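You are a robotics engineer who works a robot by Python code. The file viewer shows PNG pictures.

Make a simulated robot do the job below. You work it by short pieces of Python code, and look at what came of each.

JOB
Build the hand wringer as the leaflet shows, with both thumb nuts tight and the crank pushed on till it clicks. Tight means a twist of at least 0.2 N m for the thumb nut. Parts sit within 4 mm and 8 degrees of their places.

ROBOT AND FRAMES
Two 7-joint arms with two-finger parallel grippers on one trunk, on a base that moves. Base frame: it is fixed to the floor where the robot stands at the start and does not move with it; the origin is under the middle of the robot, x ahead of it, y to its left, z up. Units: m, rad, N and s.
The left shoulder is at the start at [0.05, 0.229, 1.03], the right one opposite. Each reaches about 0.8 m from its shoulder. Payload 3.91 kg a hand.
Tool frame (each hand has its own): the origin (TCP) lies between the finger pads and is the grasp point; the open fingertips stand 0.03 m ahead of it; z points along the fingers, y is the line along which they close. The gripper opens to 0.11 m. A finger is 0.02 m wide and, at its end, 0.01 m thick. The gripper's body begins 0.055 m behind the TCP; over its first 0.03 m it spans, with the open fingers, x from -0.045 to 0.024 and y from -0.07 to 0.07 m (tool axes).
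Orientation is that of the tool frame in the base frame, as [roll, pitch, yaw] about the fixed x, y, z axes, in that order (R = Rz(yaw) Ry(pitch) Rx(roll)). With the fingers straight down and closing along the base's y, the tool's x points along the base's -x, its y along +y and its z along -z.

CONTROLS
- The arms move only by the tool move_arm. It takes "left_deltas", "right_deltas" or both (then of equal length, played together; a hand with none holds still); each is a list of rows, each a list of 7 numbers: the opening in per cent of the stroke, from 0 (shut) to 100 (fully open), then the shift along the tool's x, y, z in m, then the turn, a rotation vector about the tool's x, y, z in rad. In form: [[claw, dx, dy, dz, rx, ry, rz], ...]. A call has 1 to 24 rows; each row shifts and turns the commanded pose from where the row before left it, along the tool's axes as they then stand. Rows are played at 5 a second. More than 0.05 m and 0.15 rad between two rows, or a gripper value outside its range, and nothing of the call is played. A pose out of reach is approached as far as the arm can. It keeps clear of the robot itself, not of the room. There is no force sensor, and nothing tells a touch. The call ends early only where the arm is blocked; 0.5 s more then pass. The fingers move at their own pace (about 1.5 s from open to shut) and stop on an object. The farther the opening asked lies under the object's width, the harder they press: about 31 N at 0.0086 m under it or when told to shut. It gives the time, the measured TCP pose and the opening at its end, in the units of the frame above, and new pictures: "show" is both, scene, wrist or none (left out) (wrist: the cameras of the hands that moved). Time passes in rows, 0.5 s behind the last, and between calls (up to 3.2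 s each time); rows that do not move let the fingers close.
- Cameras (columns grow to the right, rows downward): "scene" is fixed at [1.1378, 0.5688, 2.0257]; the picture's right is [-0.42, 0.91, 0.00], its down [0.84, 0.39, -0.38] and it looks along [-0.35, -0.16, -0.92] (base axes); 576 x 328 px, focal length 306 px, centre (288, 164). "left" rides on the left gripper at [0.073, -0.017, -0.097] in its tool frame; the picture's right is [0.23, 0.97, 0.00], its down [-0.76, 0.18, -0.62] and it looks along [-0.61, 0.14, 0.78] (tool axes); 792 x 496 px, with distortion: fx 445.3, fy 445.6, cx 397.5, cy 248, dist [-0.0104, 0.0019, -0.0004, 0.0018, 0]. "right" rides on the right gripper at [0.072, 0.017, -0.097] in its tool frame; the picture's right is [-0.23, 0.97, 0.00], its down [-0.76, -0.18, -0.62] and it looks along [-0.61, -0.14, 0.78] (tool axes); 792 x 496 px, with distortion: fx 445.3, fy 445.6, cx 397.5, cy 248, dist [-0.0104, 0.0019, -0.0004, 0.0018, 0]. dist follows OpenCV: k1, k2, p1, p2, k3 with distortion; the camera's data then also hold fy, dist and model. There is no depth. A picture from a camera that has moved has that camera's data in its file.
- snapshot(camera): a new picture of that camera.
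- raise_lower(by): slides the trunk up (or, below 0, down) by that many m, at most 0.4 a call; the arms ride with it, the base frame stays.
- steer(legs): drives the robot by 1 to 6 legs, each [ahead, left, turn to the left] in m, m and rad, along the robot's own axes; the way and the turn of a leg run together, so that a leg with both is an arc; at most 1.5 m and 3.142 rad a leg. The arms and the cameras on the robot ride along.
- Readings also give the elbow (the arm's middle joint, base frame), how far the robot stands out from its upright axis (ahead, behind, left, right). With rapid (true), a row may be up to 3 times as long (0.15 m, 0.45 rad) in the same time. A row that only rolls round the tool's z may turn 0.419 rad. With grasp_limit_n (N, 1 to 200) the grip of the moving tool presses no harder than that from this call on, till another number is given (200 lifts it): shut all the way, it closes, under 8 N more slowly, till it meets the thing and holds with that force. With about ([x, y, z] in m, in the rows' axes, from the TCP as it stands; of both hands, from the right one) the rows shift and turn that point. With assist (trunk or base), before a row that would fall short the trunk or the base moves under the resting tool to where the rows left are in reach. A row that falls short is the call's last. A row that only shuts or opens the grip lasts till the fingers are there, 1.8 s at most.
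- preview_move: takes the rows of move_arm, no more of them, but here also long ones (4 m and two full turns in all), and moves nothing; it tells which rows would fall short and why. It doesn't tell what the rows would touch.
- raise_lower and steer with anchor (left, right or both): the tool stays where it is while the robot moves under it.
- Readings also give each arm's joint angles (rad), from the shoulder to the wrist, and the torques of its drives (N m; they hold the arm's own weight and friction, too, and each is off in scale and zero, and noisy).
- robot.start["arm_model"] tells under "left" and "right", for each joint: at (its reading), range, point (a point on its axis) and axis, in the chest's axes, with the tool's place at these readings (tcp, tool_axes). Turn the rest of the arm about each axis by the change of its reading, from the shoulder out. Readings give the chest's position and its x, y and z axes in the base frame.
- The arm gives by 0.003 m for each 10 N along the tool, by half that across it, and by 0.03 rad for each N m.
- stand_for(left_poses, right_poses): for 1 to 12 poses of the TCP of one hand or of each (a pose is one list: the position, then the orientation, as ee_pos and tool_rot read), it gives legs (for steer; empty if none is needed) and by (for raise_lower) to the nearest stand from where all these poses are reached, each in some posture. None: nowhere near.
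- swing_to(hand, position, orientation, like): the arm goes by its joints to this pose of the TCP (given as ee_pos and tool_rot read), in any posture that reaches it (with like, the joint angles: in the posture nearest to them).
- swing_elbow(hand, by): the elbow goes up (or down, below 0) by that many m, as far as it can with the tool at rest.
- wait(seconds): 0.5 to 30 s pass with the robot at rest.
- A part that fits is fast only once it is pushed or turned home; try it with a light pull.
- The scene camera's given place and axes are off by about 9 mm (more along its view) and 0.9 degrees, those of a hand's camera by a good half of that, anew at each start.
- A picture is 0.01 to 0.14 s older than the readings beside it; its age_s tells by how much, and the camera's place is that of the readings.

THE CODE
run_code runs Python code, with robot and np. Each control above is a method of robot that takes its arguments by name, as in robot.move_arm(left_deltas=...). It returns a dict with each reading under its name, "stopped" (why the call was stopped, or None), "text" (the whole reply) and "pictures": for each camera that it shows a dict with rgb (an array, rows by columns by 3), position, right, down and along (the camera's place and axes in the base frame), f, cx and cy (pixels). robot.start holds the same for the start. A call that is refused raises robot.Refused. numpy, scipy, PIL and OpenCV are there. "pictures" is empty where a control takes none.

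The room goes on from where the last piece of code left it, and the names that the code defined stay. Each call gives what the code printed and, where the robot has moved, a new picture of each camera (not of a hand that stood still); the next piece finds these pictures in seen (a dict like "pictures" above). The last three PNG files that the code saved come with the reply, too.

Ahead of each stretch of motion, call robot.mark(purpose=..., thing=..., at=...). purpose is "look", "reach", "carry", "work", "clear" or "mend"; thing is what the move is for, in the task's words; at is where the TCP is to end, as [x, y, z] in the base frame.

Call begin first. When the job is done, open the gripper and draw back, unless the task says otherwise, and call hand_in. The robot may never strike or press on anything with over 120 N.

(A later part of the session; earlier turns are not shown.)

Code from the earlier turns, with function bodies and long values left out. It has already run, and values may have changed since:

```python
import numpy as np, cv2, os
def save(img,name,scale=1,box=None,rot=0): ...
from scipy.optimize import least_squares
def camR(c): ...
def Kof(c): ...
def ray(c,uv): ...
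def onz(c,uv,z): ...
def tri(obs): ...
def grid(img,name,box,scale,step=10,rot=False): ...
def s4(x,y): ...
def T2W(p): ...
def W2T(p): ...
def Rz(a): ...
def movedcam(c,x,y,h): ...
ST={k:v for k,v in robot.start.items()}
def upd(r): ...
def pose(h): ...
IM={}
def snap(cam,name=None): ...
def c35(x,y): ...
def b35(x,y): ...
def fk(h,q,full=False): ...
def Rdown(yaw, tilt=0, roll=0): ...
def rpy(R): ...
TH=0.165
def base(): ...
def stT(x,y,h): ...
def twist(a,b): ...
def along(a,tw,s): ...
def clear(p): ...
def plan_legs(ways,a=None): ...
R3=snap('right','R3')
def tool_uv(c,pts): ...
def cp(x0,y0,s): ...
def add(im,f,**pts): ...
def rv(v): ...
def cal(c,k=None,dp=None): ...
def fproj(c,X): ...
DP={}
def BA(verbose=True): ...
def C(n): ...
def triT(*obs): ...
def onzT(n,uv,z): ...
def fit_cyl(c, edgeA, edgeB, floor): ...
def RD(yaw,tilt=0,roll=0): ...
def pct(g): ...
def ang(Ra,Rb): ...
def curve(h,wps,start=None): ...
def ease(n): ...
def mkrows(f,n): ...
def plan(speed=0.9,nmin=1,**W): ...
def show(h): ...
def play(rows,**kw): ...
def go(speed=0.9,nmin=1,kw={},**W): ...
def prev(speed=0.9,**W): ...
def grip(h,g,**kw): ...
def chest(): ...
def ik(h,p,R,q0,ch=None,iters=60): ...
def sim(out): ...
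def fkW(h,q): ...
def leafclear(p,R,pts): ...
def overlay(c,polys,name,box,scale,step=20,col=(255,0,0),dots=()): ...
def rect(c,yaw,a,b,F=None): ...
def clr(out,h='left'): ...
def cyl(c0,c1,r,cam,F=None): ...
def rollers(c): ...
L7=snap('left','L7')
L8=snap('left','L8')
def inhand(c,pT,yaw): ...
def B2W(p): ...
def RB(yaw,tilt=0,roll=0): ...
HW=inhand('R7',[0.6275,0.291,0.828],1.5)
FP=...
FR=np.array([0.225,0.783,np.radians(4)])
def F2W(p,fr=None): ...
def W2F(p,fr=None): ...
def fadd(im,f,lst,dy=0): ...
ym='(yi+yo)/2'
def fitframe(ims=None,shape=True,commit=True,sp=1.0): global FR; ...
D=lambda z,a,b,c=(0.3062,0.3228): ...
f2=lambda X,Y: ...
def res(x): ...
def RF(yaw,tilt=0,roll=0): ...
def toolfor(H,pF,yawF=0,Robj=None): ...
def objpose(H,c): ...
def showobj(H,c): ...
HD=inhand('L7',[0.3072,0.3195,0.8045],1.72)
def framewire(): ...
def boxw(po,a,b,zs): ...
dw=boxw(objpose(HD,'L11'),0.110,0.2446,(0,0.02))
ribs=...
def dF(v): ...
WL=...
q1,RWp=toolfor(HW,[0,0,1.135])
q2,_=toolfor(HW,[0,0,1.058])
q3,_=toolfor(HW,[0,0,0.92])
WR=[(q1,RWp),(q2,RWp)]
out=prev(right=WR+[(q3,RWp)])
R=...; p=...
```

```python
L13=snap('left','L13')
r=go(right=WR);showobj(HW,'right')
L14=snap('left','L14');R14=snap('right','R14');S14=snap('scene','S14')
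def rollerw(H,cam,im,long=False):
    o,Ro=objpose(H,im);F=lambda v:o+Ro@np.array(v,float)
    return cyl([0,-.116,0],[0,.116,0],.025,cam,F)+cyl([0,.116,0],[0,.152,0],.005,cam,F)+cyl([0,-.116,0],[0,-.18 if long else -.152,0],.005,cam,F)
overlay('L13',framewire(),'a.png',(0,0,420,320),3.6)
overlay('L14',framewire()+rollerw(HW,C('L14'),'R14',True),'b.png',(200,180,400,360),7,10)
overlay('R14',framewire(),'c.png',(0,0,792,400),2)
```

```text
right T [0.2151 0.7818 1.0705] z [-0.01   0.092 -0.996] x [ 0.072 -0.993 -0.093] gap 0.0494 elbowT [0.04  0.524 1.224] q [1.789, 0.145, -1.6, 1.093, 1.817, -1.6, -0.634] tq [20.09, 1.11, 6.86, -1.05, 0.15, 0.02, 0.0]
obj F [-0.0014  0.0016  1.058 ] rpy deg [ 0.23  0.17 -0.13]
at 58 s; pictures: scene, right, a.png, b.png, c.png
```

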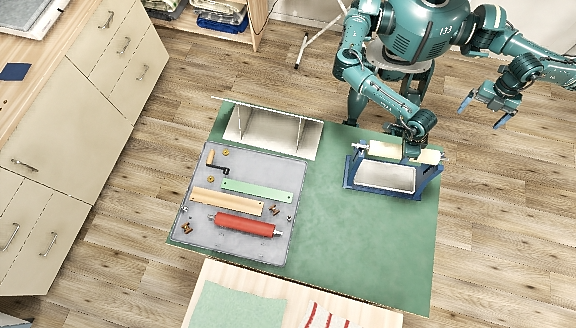

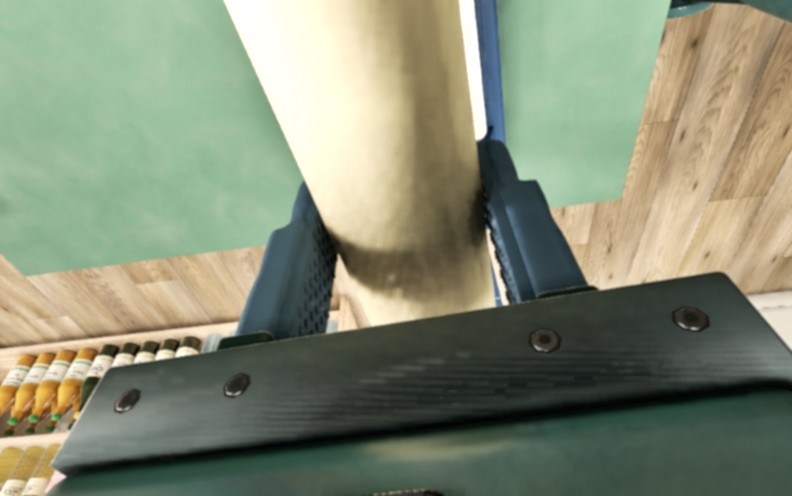

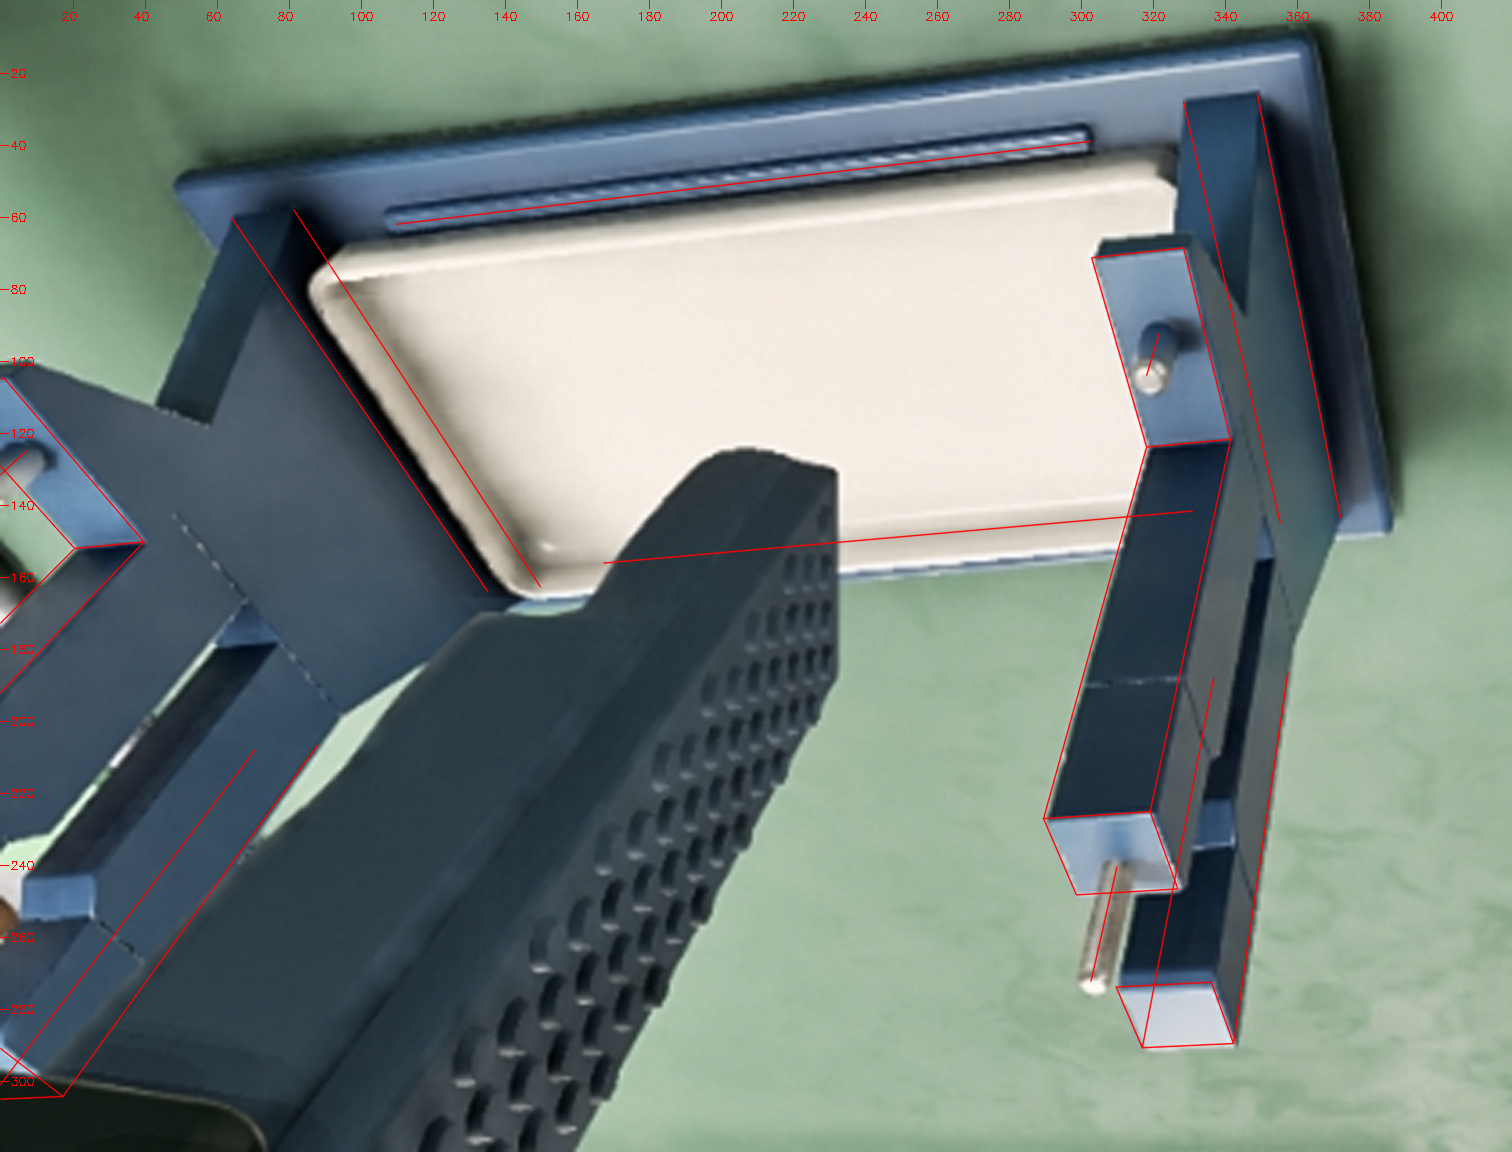

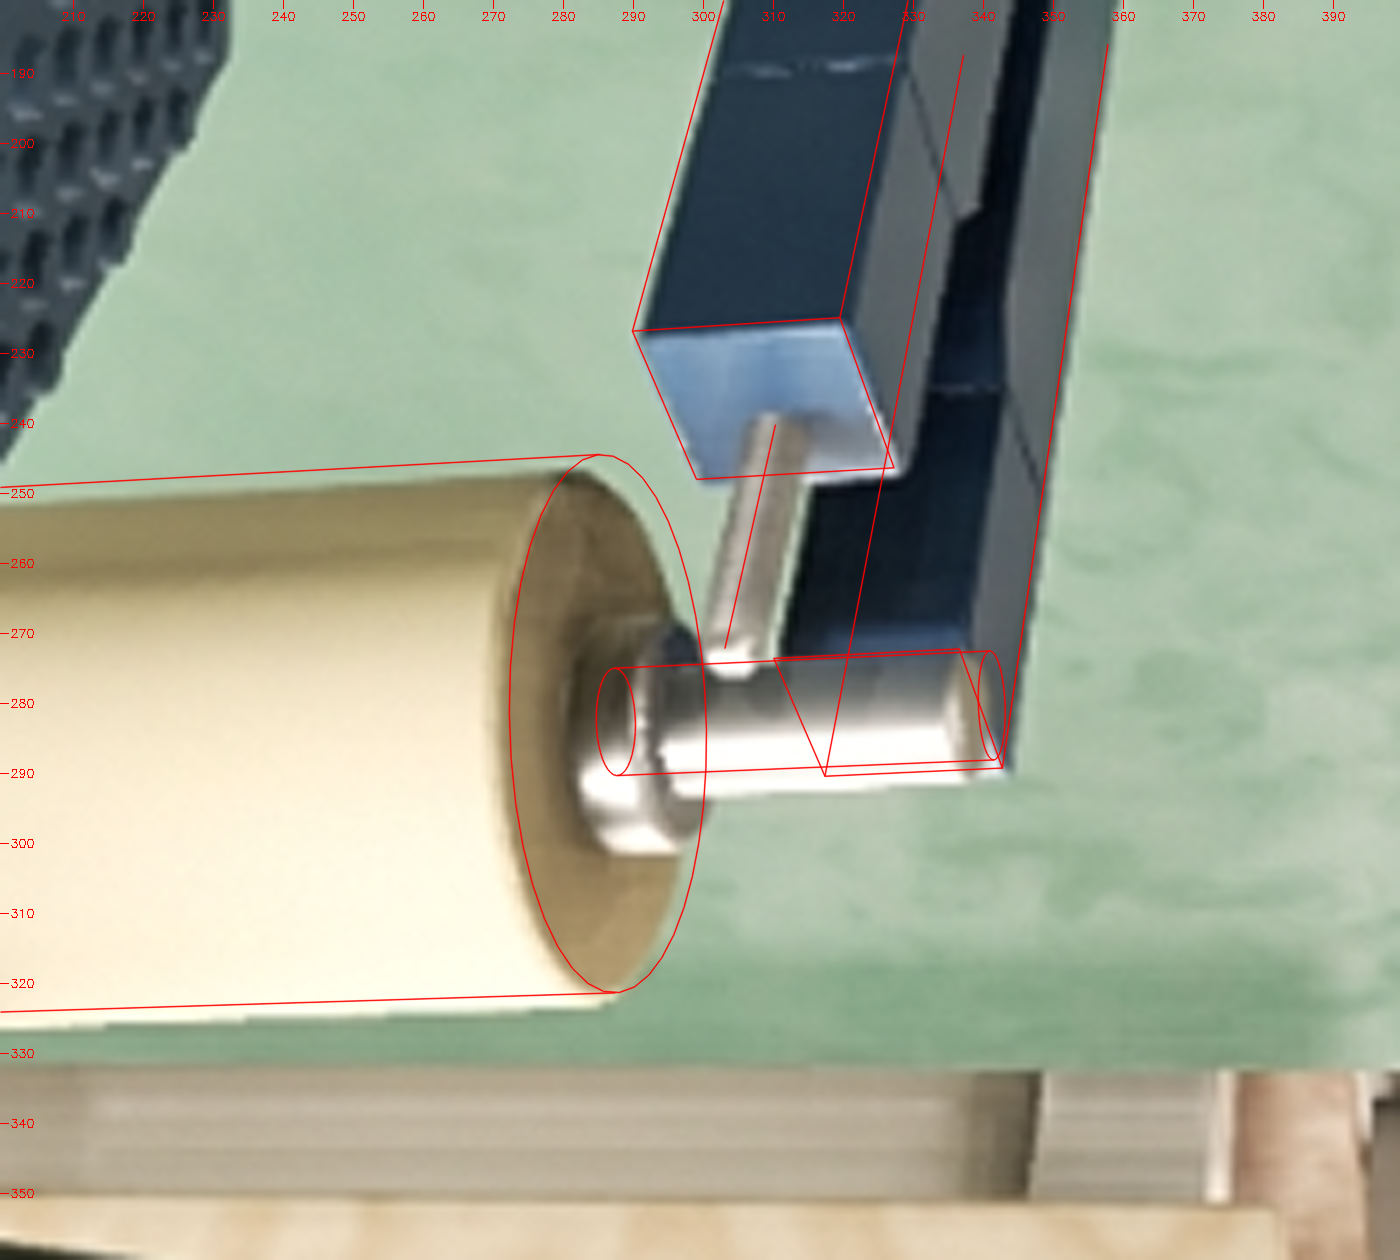

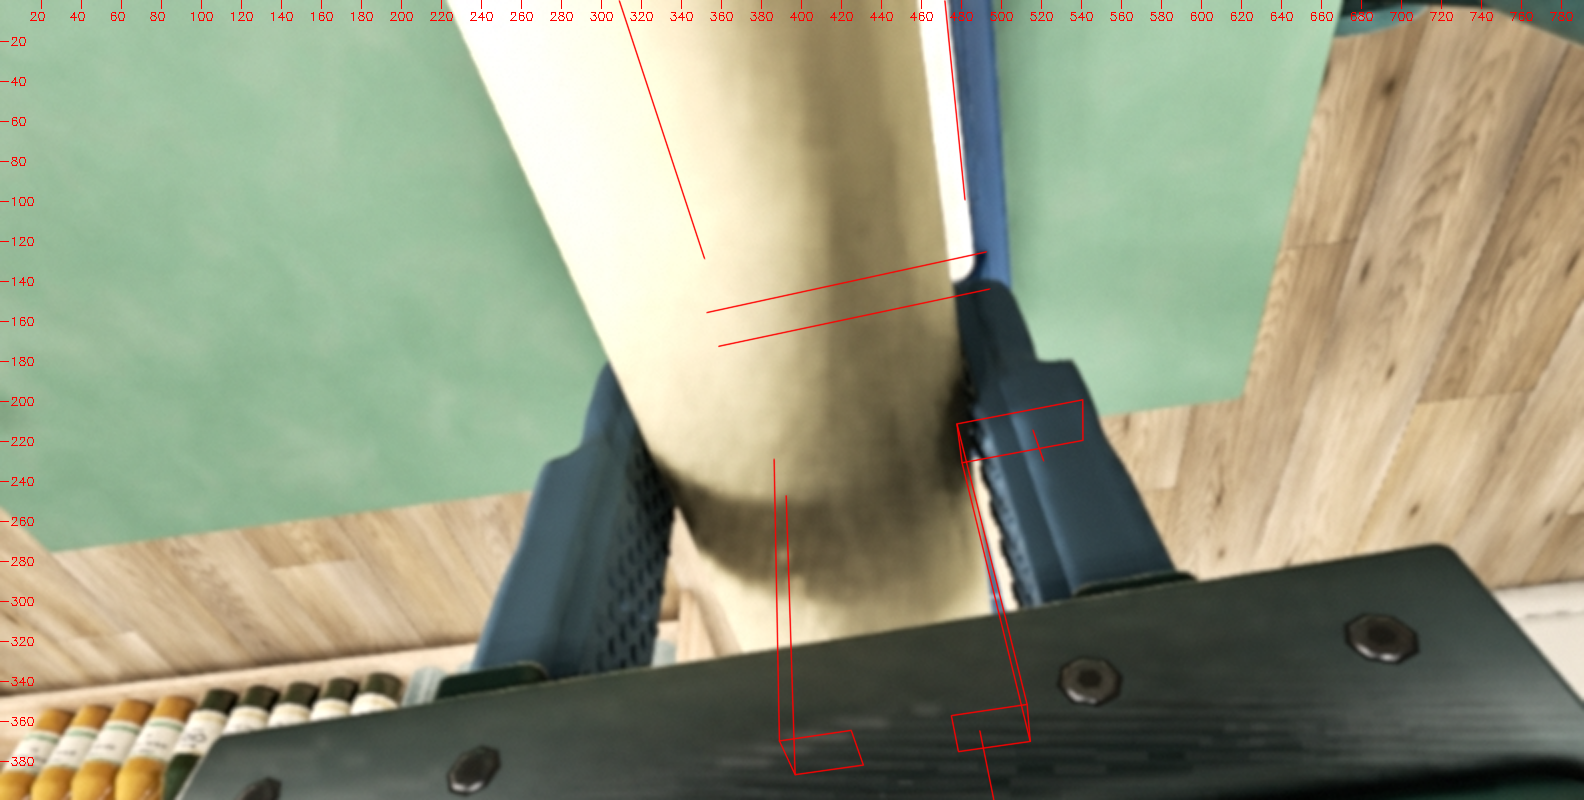

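```python
def onF(n,uv,k,v):
    o,d=ray(C(n) if isinstance(n,str) else n,uv);a=W2F(o);b=W2F(o+d)-a;return a+b*(v-a[k])/b[k]
f=cp(0,0,3.6)
fadd('L13',f,[('-xf,-yo,zb',(236,217)),('-xf,-yi,zb',(297,209)),('-xf,yi,zb',(1186,101)),('-xf,yo,zb',(1261,94)),('-xl,yi,zl',(1096,258)),('-xl,yo,zl',(1188,249)),('-xp,yi,zl',(1149,448)),('-xp,yo,zl',(1231,441)),(f'-xpin,{ym},zpin',(1150,377)),('-xp,yi,zt',(1048,820)),('-xp,yo,zt',(1154,813)),('-xs,yi,zt',(1079,897)),('-xs,yo,zt',(1181,891)),('xp,yi,zt',(1143,1049)),('xp,yo,zt',(1236,1045)),(f'-xst,{ym},zst',(1094,986)),('-xp,-yi,zl',(147,542)),('-xp,-yo,zl',(78,548))])
fitframe()
for uv in((246,603),(276,643),(94,877),(95,918),(144,961),(340,716),(177,514),(48,833),(211,428)): print(uv,onF('L13',f(*uv),1,-FP['yi']))
for uv in((1270,558),(1232,800),(1234,843),(1219,752),(1206,762)): print(uv,onF('L13',f(*uv),1,FP['yo']))
```

```text
frame [0.2164 0.779 ] 4.26 cost 58.3
{'zb': 0.8139, 'yi': 0.1256, 'yo': 0.1448, 'xf': 0.0641, 'zl': 0.9238, 'xl': 0.0776, 'xp': 0.0335, 'zt': 1.0397, 'xs': 0.0135, 'xpin': 0.0599, 'zpin': 0.9406, 'xst': 0.0202, 'zst': 1.0664, 'xr': 0.0571, 'xro': 0.0611, 'yr': 0.0992, 'zseam': 1.004}
  L0 max px 1.27 [ 0.0001  0.     -0.     -0.0014 -0.001  -0.0007]
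  L1 max px 0.81 [ 0.0006 -0.0002  0.0001 -0.0004 -0.0012 -0.0026]
  L13 max px 0.74 [-0.0001 -0.0003 -0.0002 -0.0011 -0.0002  0.0003]
  L5 max px 0.24 [ 0.0005  0.0001 -0.0001 -0.0001 -0.0009 -0.0017]
  L9 max px 0.75 [-0.0003 -0.0002 -0.0003  0.0012  0.0002 -0.0001]
  R9 max px 3.13 [-0.0007  0.0006  0.0007 -0.0005  0.0024 -0.0004]
(246, 603) [-0.0061 -0.1256  0.9127]
(276, 643) [ 0.0065 -0.1256  0.9135]
(94, 877) [ 0.0076 -0.1256  0.9966]
(95, 918) [ 0.0137 -0.1256  1.0038]
(144, 961) [ 0.0295 -0.1256  1.0036]
(340, 716) [ 0.0332 -0.1256  0.9126]
(177, 514) [-0.0329 -0.1256  0.9116]
(48, 833) [-0.0068 -0.1256  0.9963]
(211, 428) [-0.0411 -0.1256  0.8859]
(1270, 558) [0.0036 0.1448 0.9166]
(1232, 800) [0.0059 0.1448 0.9969]
(1234, 843) [0.0117 0.1448 1.0038]
(1219, 752) [-0.0069  0.1448  0.996 ]
(1206, 762) [-0.0131  0.1448  1.0054]
at 58 s; pictures: none, as the robot has not moved
```

```python
def slotwire():
    W=[]
    for s in(1,-1):
        for y in(FP['yi'],FP['yo']):
            W.append(F2W([[x,s*y,z] for x,z in((-.0125,1.038),(-.0125,1.004),(-.0066,.9965),(-.0066,.913),(.0066,.913),(.0066,.9965),(.0125,1.004),(.0125,1.038))]))
    return W
def rollerw(H,cam,im,long=False):
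    o,Ro=objpose(H,im);F=lambda v:o+Ro@np.array(v,float)
    return cyl([0,-.115,0],[0,.115,0],.025,cam,F)+cyl([0,.122,0],[0,.151,0],.006,cam,F)+cyl([0,-.122,0],[0,-.18 if long else -.151,0],.006,cam,F)
HW=(HW[0]+HW[1]@np.array([0,-0.0012,0]),HW[1])
q,RWp=toolfor(HW,[-0.0004,0,1.006])
r=go(0.5,right=[(q,RWp)]);showobj(HW,'right')
L15=snap('left','L15');R15=snap('right','R15');DP['L15']=DP['L13']
overlay('L15',slotwire()+rollerw(HW,C('L15'),'R15',True),'a.png',(0,150,400,330),4,10)
```

```text
right T [0.2172 0.782  1.0205] z [-0.007  0.084 -0.996] x [ 0.074 -0.994 -0.084] gap 0.0494 elbowT [0.045 0.521 1.201] q [1.71, 0.157, -1.644, 1.134, 1.768, -1.515, -0.621] tq [19.31, 1.82, 7.46, -0.27, 0.06, 0.12, 0.08]
obj F [0.0005 0.0003 1.008 ] rpy deg [-0.29 -0.   -0.01]
at 59 s; pictures: scene, right, a.png
```

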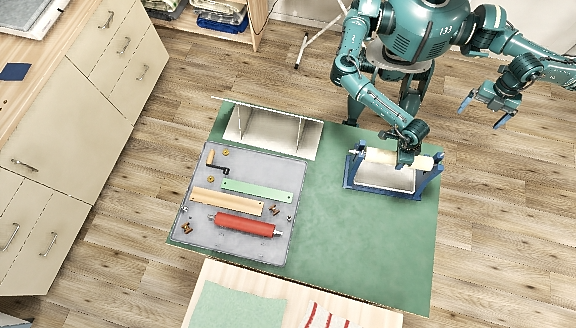

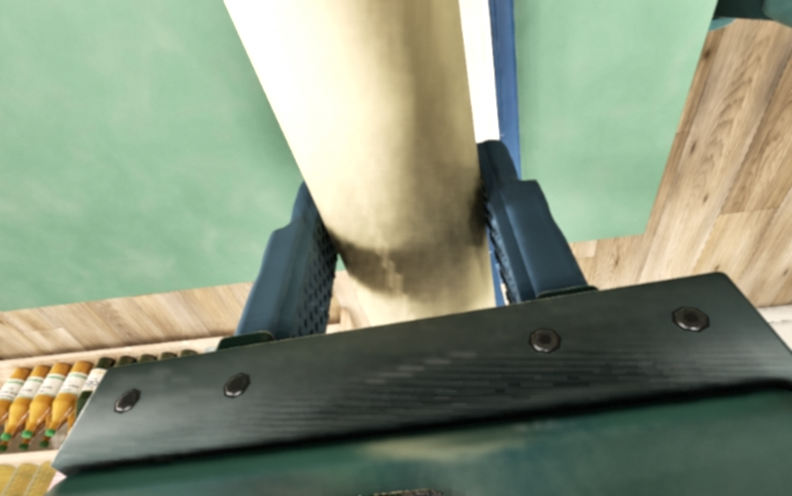

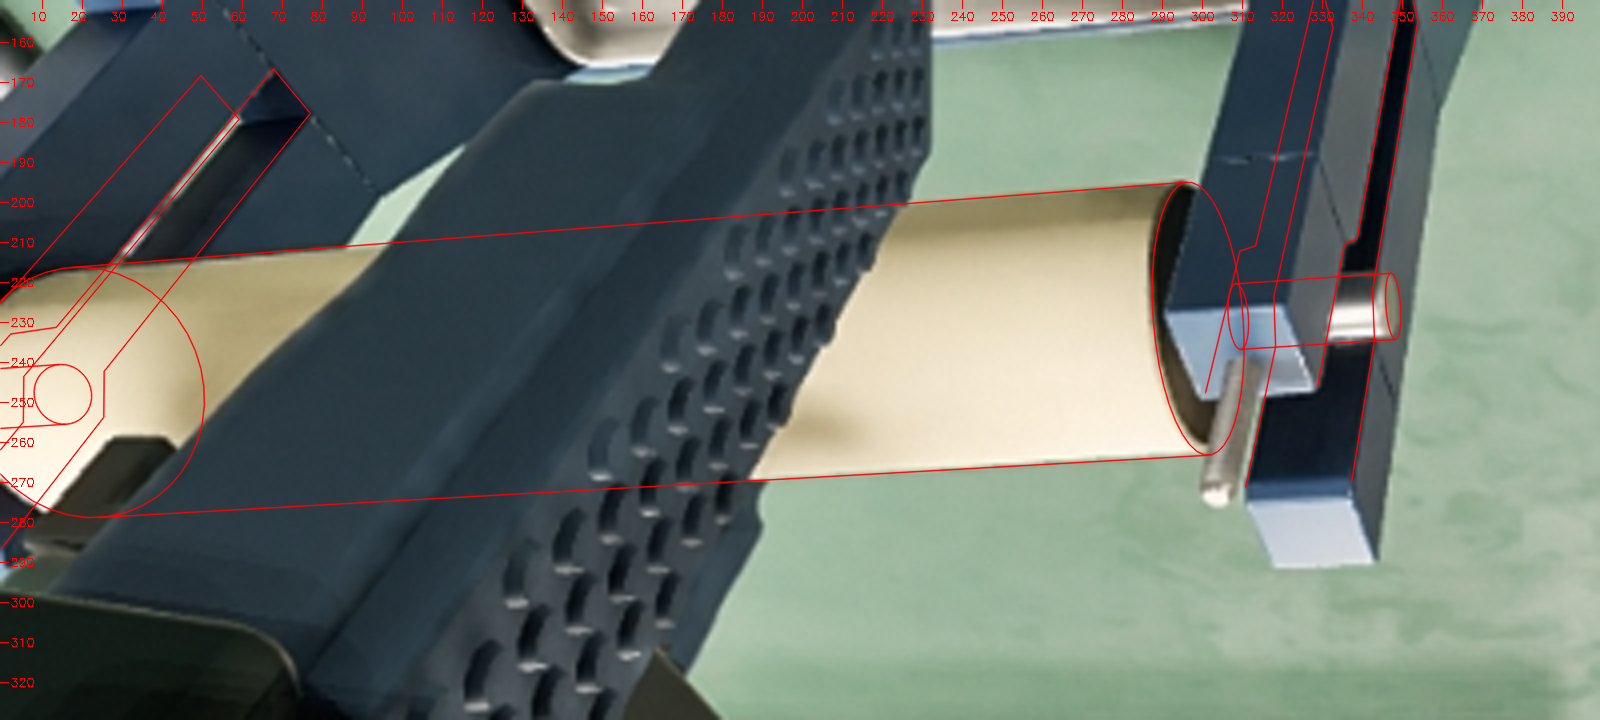

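```python
p,R=pose('right')
r=go(0.4,right=[(p+dF([-0.0008,0,-0.0885]),R)]);showobj(HW,'right')
L16=snap('left','L16');R16=snap('right','R16');DP['L16']=DP['L13']
overlay('L16',slotwire()+rollerw(HW,C('L16'),'R16',True),'a.png',(0,80,400,330),4,10)
```

```text
right T [0.2153 0.782  0.9334] z [-0.005  0.098 -0.995] x [ 0.079 -0.992 -0.098] gap 0.0494 elbowT [0.047 0.519 1.159] q [1.555, 0.168, -1.695, 1.154, 1.663, -1.368, -0.62] tq [15.53, 1.72, 5.16, 0.0, -0.18, -0.79, -0.07]
obj F [-0.0014  0.0005  0.9209] rpy deg [ 0.52 -0.18  0.26]
at 60 s; pictures: scene, right, a.png
```

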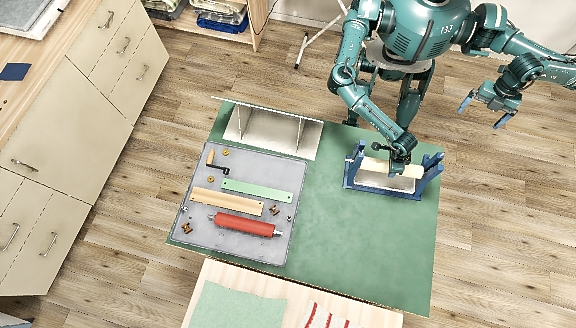

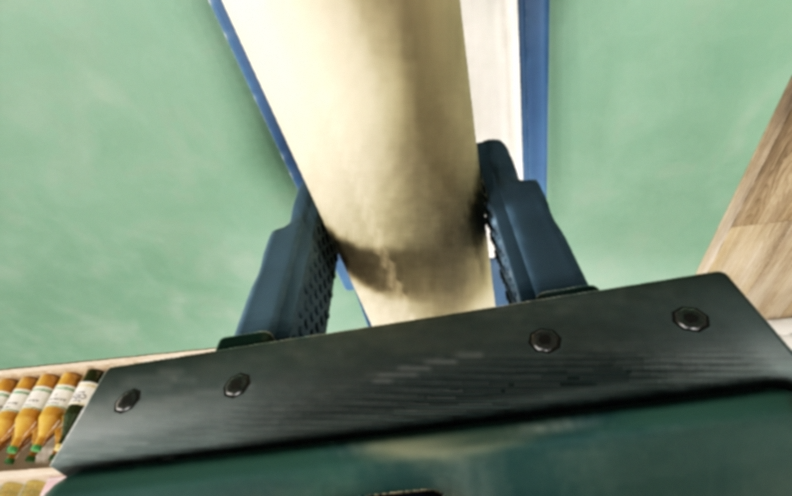

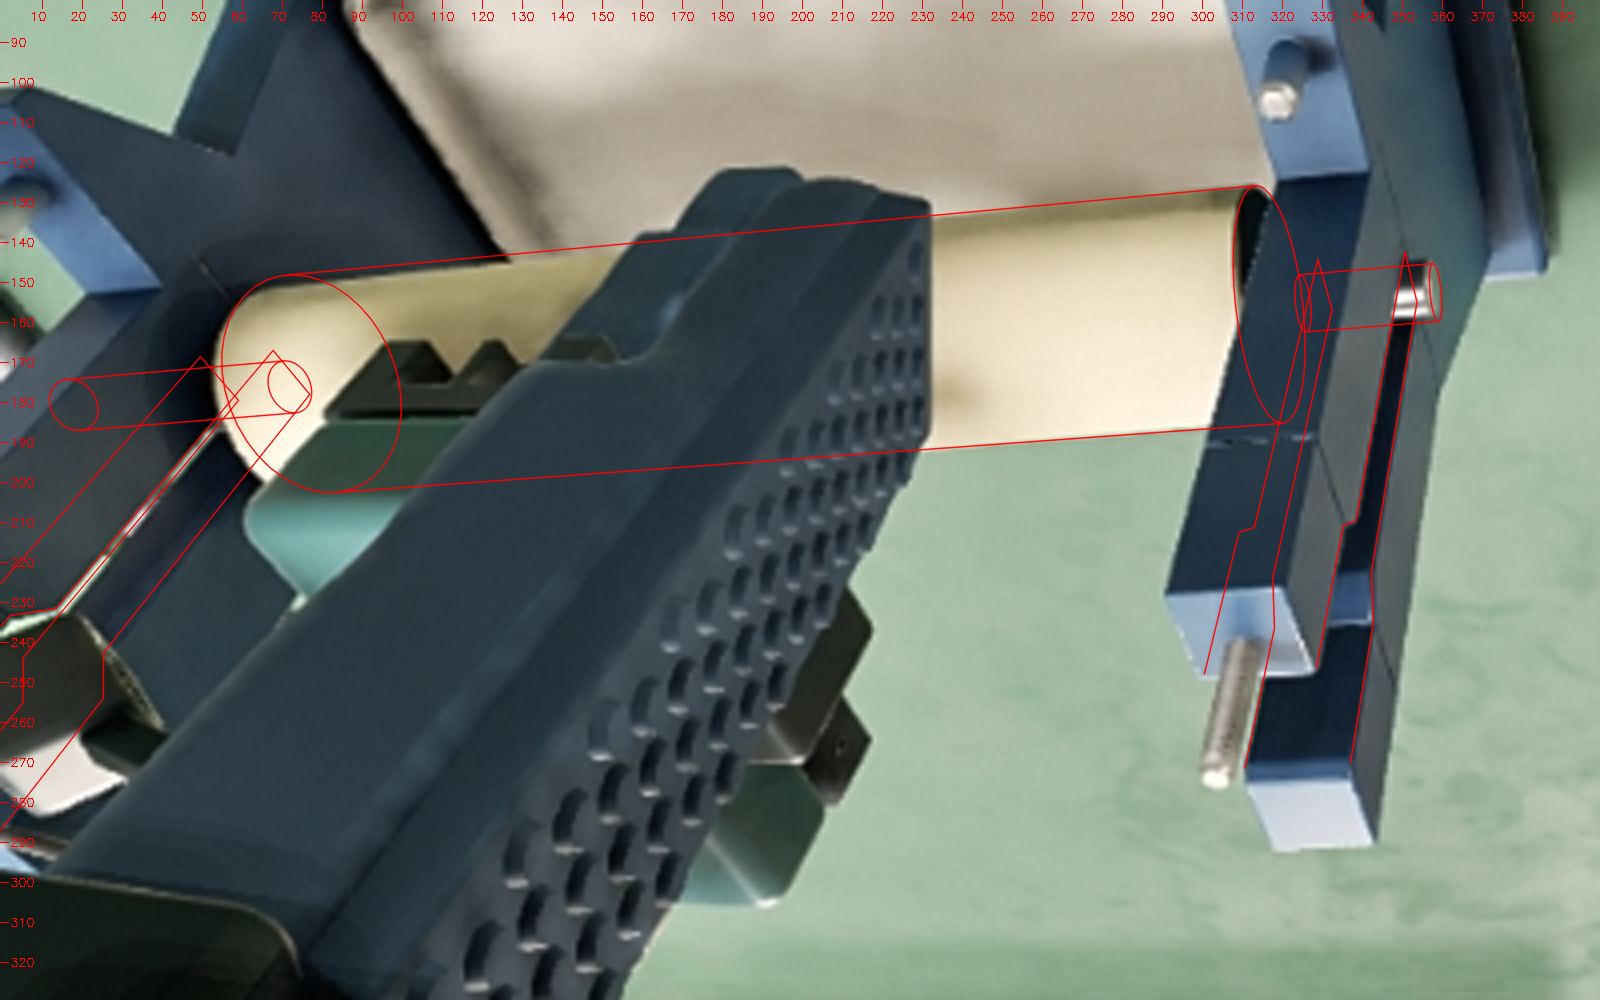

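```python
grid(L8['rgb'],'a.png',(120,0,260,160),9,10)
grid(L7['rgb'],'b.png',(0,130,170,350),6,10)
grid(R3['rgb'],'c.png',(245,0,315,55),16,5)
```

```text
at 60 s; pictures: a.png, b.png, c.png
```

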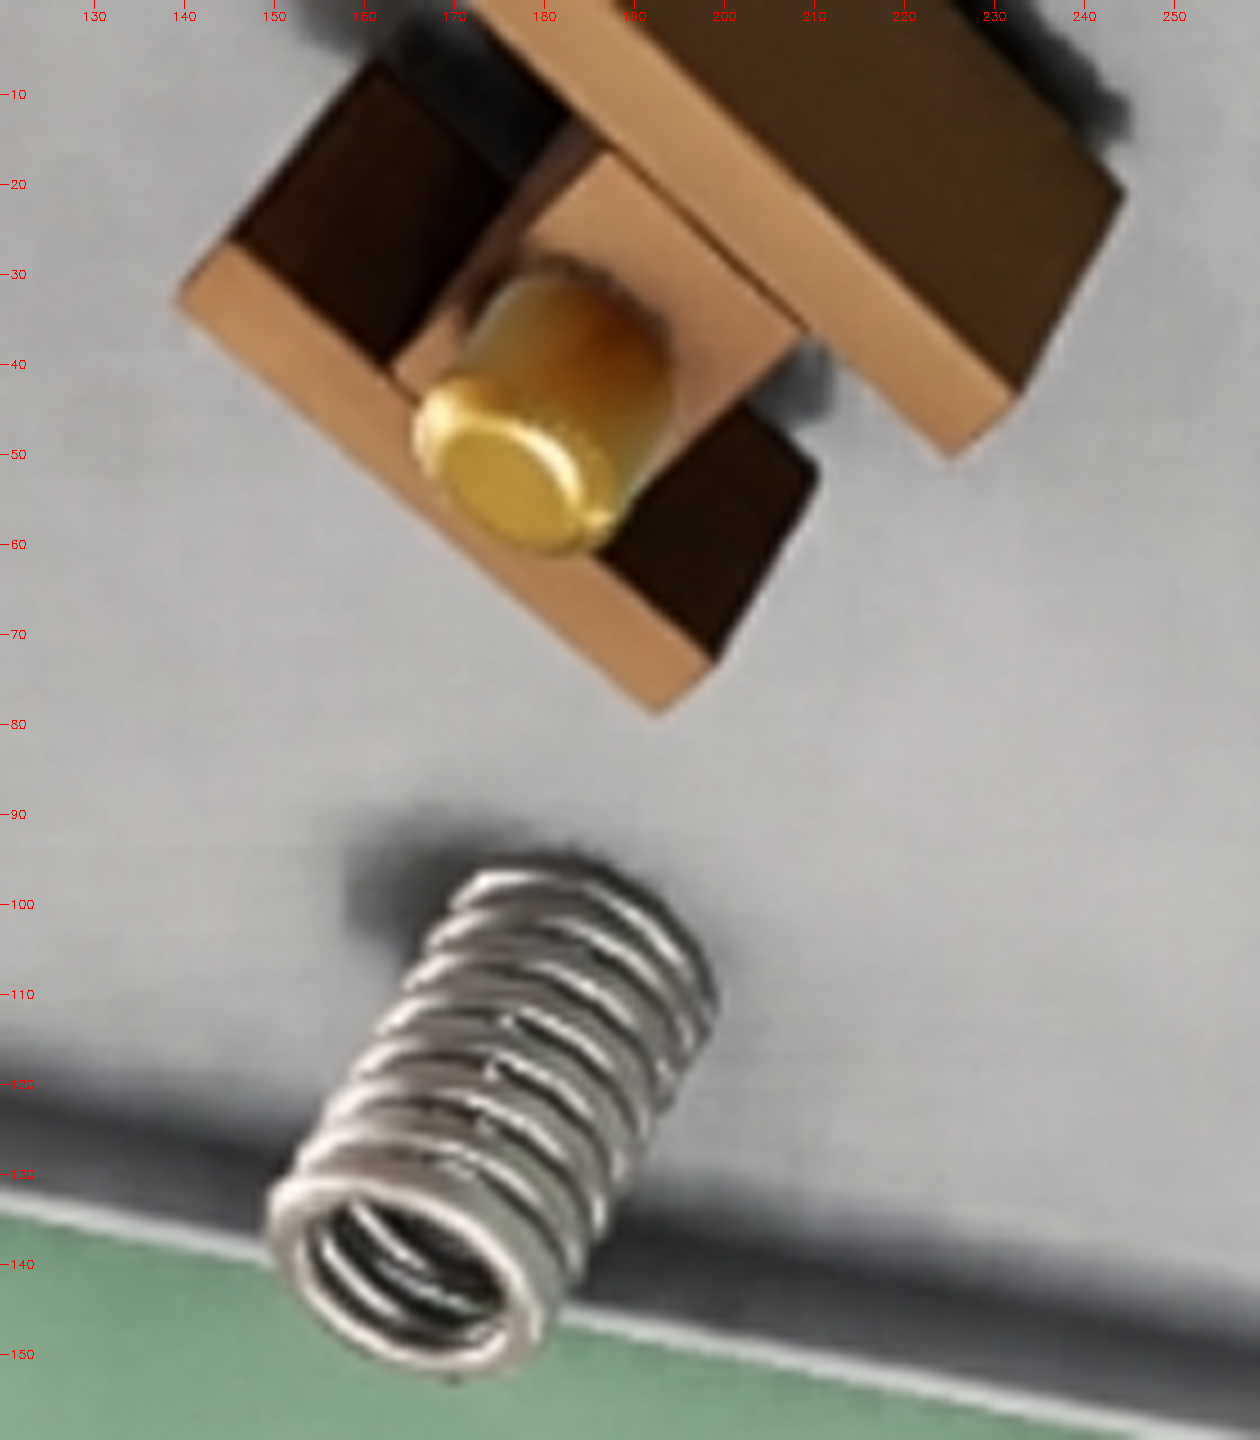

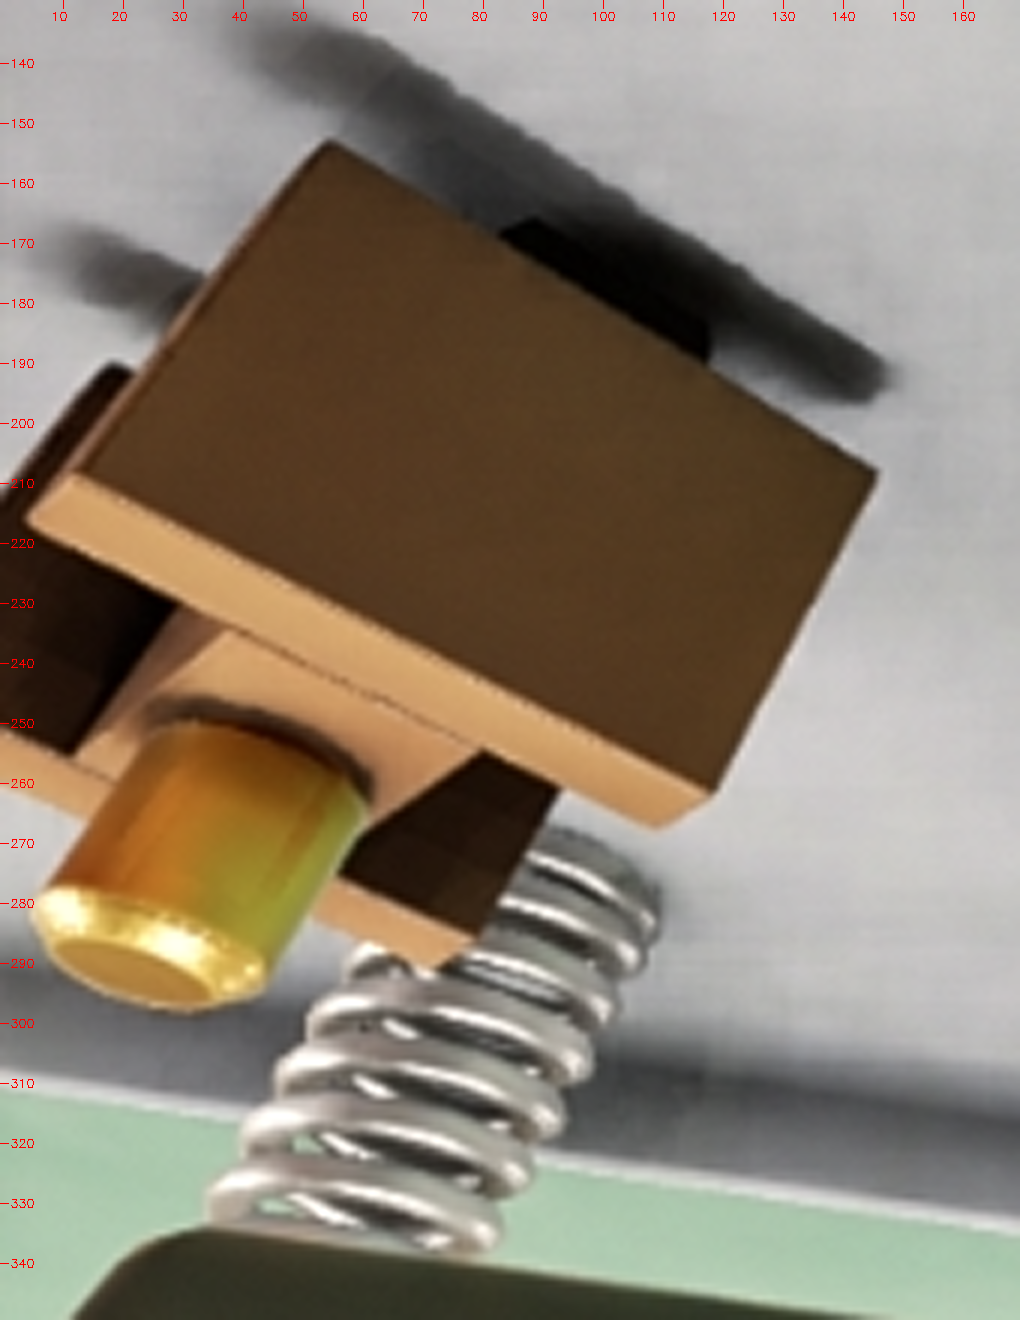

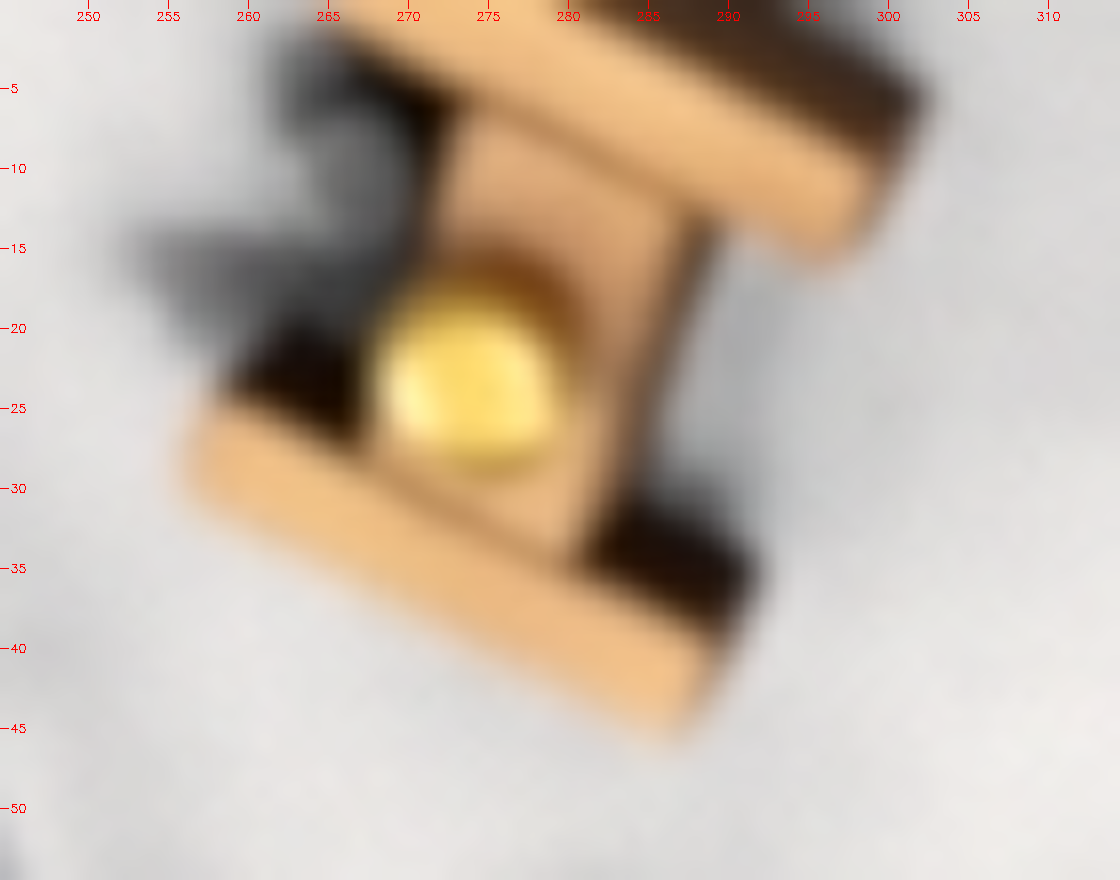

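```python
def fitpart(obs,P0,pose0,free,sig=0.5,usedp=True,prior=0.02):
    # obs: (image, expr, uv); part frame: table coords x,y,yaw ; z absolute
    ims=sorted({o[0] for o in obs});keys=list(free)
    def un(x):
        p=dict(P0);p.update(zip(keys,x[3:3+len(keys)]));return x[:3],p,x[3+len(keys):].reshape(-1,6)
    def err(x):
        fr,p,dp=un(x);cs={i:cal(IM[i],None,d+DP.get(i,0)) for i,d in zip(ims,dp)}
        return np.array([fproj(cs[i],F2W(eval(e,{},p),fr))[0]-uv for i,e,uv in obs])
    def res(x):
        fr,p,dp=un(x);return np.concatenate([err(x).ravel()/sig,(dp/np.array([.0005]*3+[.0012]*3)).ravel(),[(p[k]-P0[k])/prior for k in keys]])
    s=least_squares(res,np.concatenate([pose0,[P0[k] for k in keys],np.zeros(6*len(ims))]),loss='soft_l1',f_scale=2,x_scale=0.001);fr,p,dp=un(s.x)
    print('pos',fr[:2],'yaw',np.degrees(fr[2]).round(2),{k:round(float(p[k]),4) for k in keys},'err',np.abs(err(s.x)).max(1).round(1))
    return fr,p
def ob(im,f,lst): return [(im,e,np.array(f(*uv) if f else uv,float)) for e,uv in lst]
o=ob('L8',cp(120,0,9),[('a,vo,zt',(174,300)),('-a,vo,zt',(657,717)),('a,vi,zt',(230,238)),('-a,vi,zt',(718,662)),('a,vi,zf',(372,57)),('-a,vi,zf',(820,475)),('-a,-vi,zt',(951,462)),('-a,-vo,zt',(1022,398)),('-a,-vo,zf',(1127,194)),('w,vi,zt',(388,372)),('w,-vi,zt',(610,150)),('-w,-vi,zt',(808,330)),('0,0,zp',(510,487))])
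o+=ob('L7',cp(0,130,6),[('a,-vo,zf',(330,140)),('-a,-vo,zf',(879,472)),('a,-vo,zt',(76,472)),('-a,-vo,zt',(716,792)),('a,-vi,zt',(25,521)),('-a,-vi,zt',(657,830)),('-a,vi,zt',(477,935)),('-a,vo,zt',(440,968)),('0,0,zp',(140,976)),('w,-vi,z0',(535,217))])
o+=ob('R5',cp(300,0,3),[('a,-vo,zt',(1265,429)),('a,-vi,zt',(1234,455)),('-a,-vo,zt',(1365,494)),('-a,-vi,zt',(1343,518)),('a,vi,zt',(1131,545)),('a,vo,zt',(1108,565)),('-a,vi,zt',(1229,602)),('-a,vo,zt',(1207,623)),('0,0,zp',(1270,570))])
BP=dict(a=.016,vi=.011,vo=.016,zt=.833,zf=.812,w=.006,zp=.843,z0=.804)
B2,BP=fitpart(o,BP,[0.467,0.38,-0.7],BP)
o=ob('R3',cp(245,0,16),[('a,vo,zt',(172,485)),('-a,vo,zt',(672,748)),('-a,vi,zt',(722,660)),('a,vi,zt',(218,398)),('-a,-vi,zt',(830,282)),('-a,-vo,zt',(885,175)),('0,0,zp',(465,385))])
B1,_=fitpart(o,BP,[0.62,0.07,-0.7],[])
print('spring2',onzT('L8',cp(120,0,9)(410,1278),0.836),onzT('L8',cp(120,0,9)(268,1222),0.836),onzT('L8',cp(120,0,9)(553,1325),0.836))
```

```text
pos [0.4664 0.3803] yaw -39.6 {'a': 0.0149, 'vi': 0.011, 'vo': 0.0168, 'zt': 0.8319, 'zf': 0.8097, 'w': 0.0056, 'zp': 0.8451, 'z0': 0.803} err [0.5 0.2 0.5 0.6 1.8 1.7 0.2 0.8 0.3 1.1 1.1 0.8 0.4 0.4 0.7 0.2 0.5 0.9 0.7 0.8 0.5 1.  1.6 0.3 0.4 0.3 2.2 0.2 0.8 0.9 0.5 1.1]
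pos [0.6215 0.0716] yaw -40.37 {} err [0.4 0.3 0.8 0.7 0.7 0.5 0.5]
spring2 [0.4852 0.448  0.836 ] [0.4937 0.4458 0.836 ] [0.4764 0.4494 0.836 ]
at 60 s; pictures: none, as the robot has not moved
```

```python
robot.mark(purpose='clear',thing='cream roller',at=[float(x) for x in B2W([0.44,-0.07,1.14])])
grip('right',pct(0.07))
p,R=pose('right')
r=go(right=[(p+[0,0,0.07],R),(F2W([-0.03,0,1.11]),RF(88,3)),(B2W([0.43,-0.06,1.14]),RB(80,0),pct(0.06))],left=[(B2W([0.42,0.27,1.15]),RB(25,5),pct(0.075))])
L17=snap('left','L17');R17=snap('right','R17');S17=snap('scene','S17')
PICK2=stT(0.55,-0.34,np.radians(60));MID2=stT(-0.32,-0.30,np.radians(30))
legs=plan_legs([MID2,PICK2])
overlay('S17',framewire(),'a.png',(335,110,475,210),10,10)
```

```text
right T [0.2144 0.781  0.9299] z [-0.001  0.08  -0.997] x [ 0.077 -0.994 -0.08 ] gap 0.0703 elbowT [0.046 0.519 1.157] q [1.555, 0.164, -1.703, 1.154, 1.653, -1.372, -0.614] tq [15.06, -0.18, 5.08, -0.01, 0.02, 0.06, 0.01]
right T [0.1128 0.7219 1.1398] z [-0.005  0.005 -1.   ] x [-0.12  -0.993 -0.004] gap 0.06 elbowT [0.014 0.441 1.271] q [1.937, 0.405, -1.52, 1.604, 1.925, -1.745, -0.157] tq [12.87, 0.1, 5.17, -1.43, 0.04, -0.16, -0.01]
left T [0.0817 1.0491 1.1488] z [ 0.074  0.039 -0.996] x [-0.878 -0.471 -0.084] gap 0.0752 elbowT [-0.128  1.243  1.237] q [1.953, 0.99, -1.48, 1.855, 1.813, -1.88, 1.344] tq [9.74, -2.48, 5.32, -1.61, 0.0, 0.14, -0.04]
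leg [-0.302 -1.026  0.471] clear table/cab [0.323 0.56 ]
leg [ 0.594 -0.651  0.524] clear table/cab [0.34  0.481]
at 64 s; pictures: scene, right, left, a.png
```

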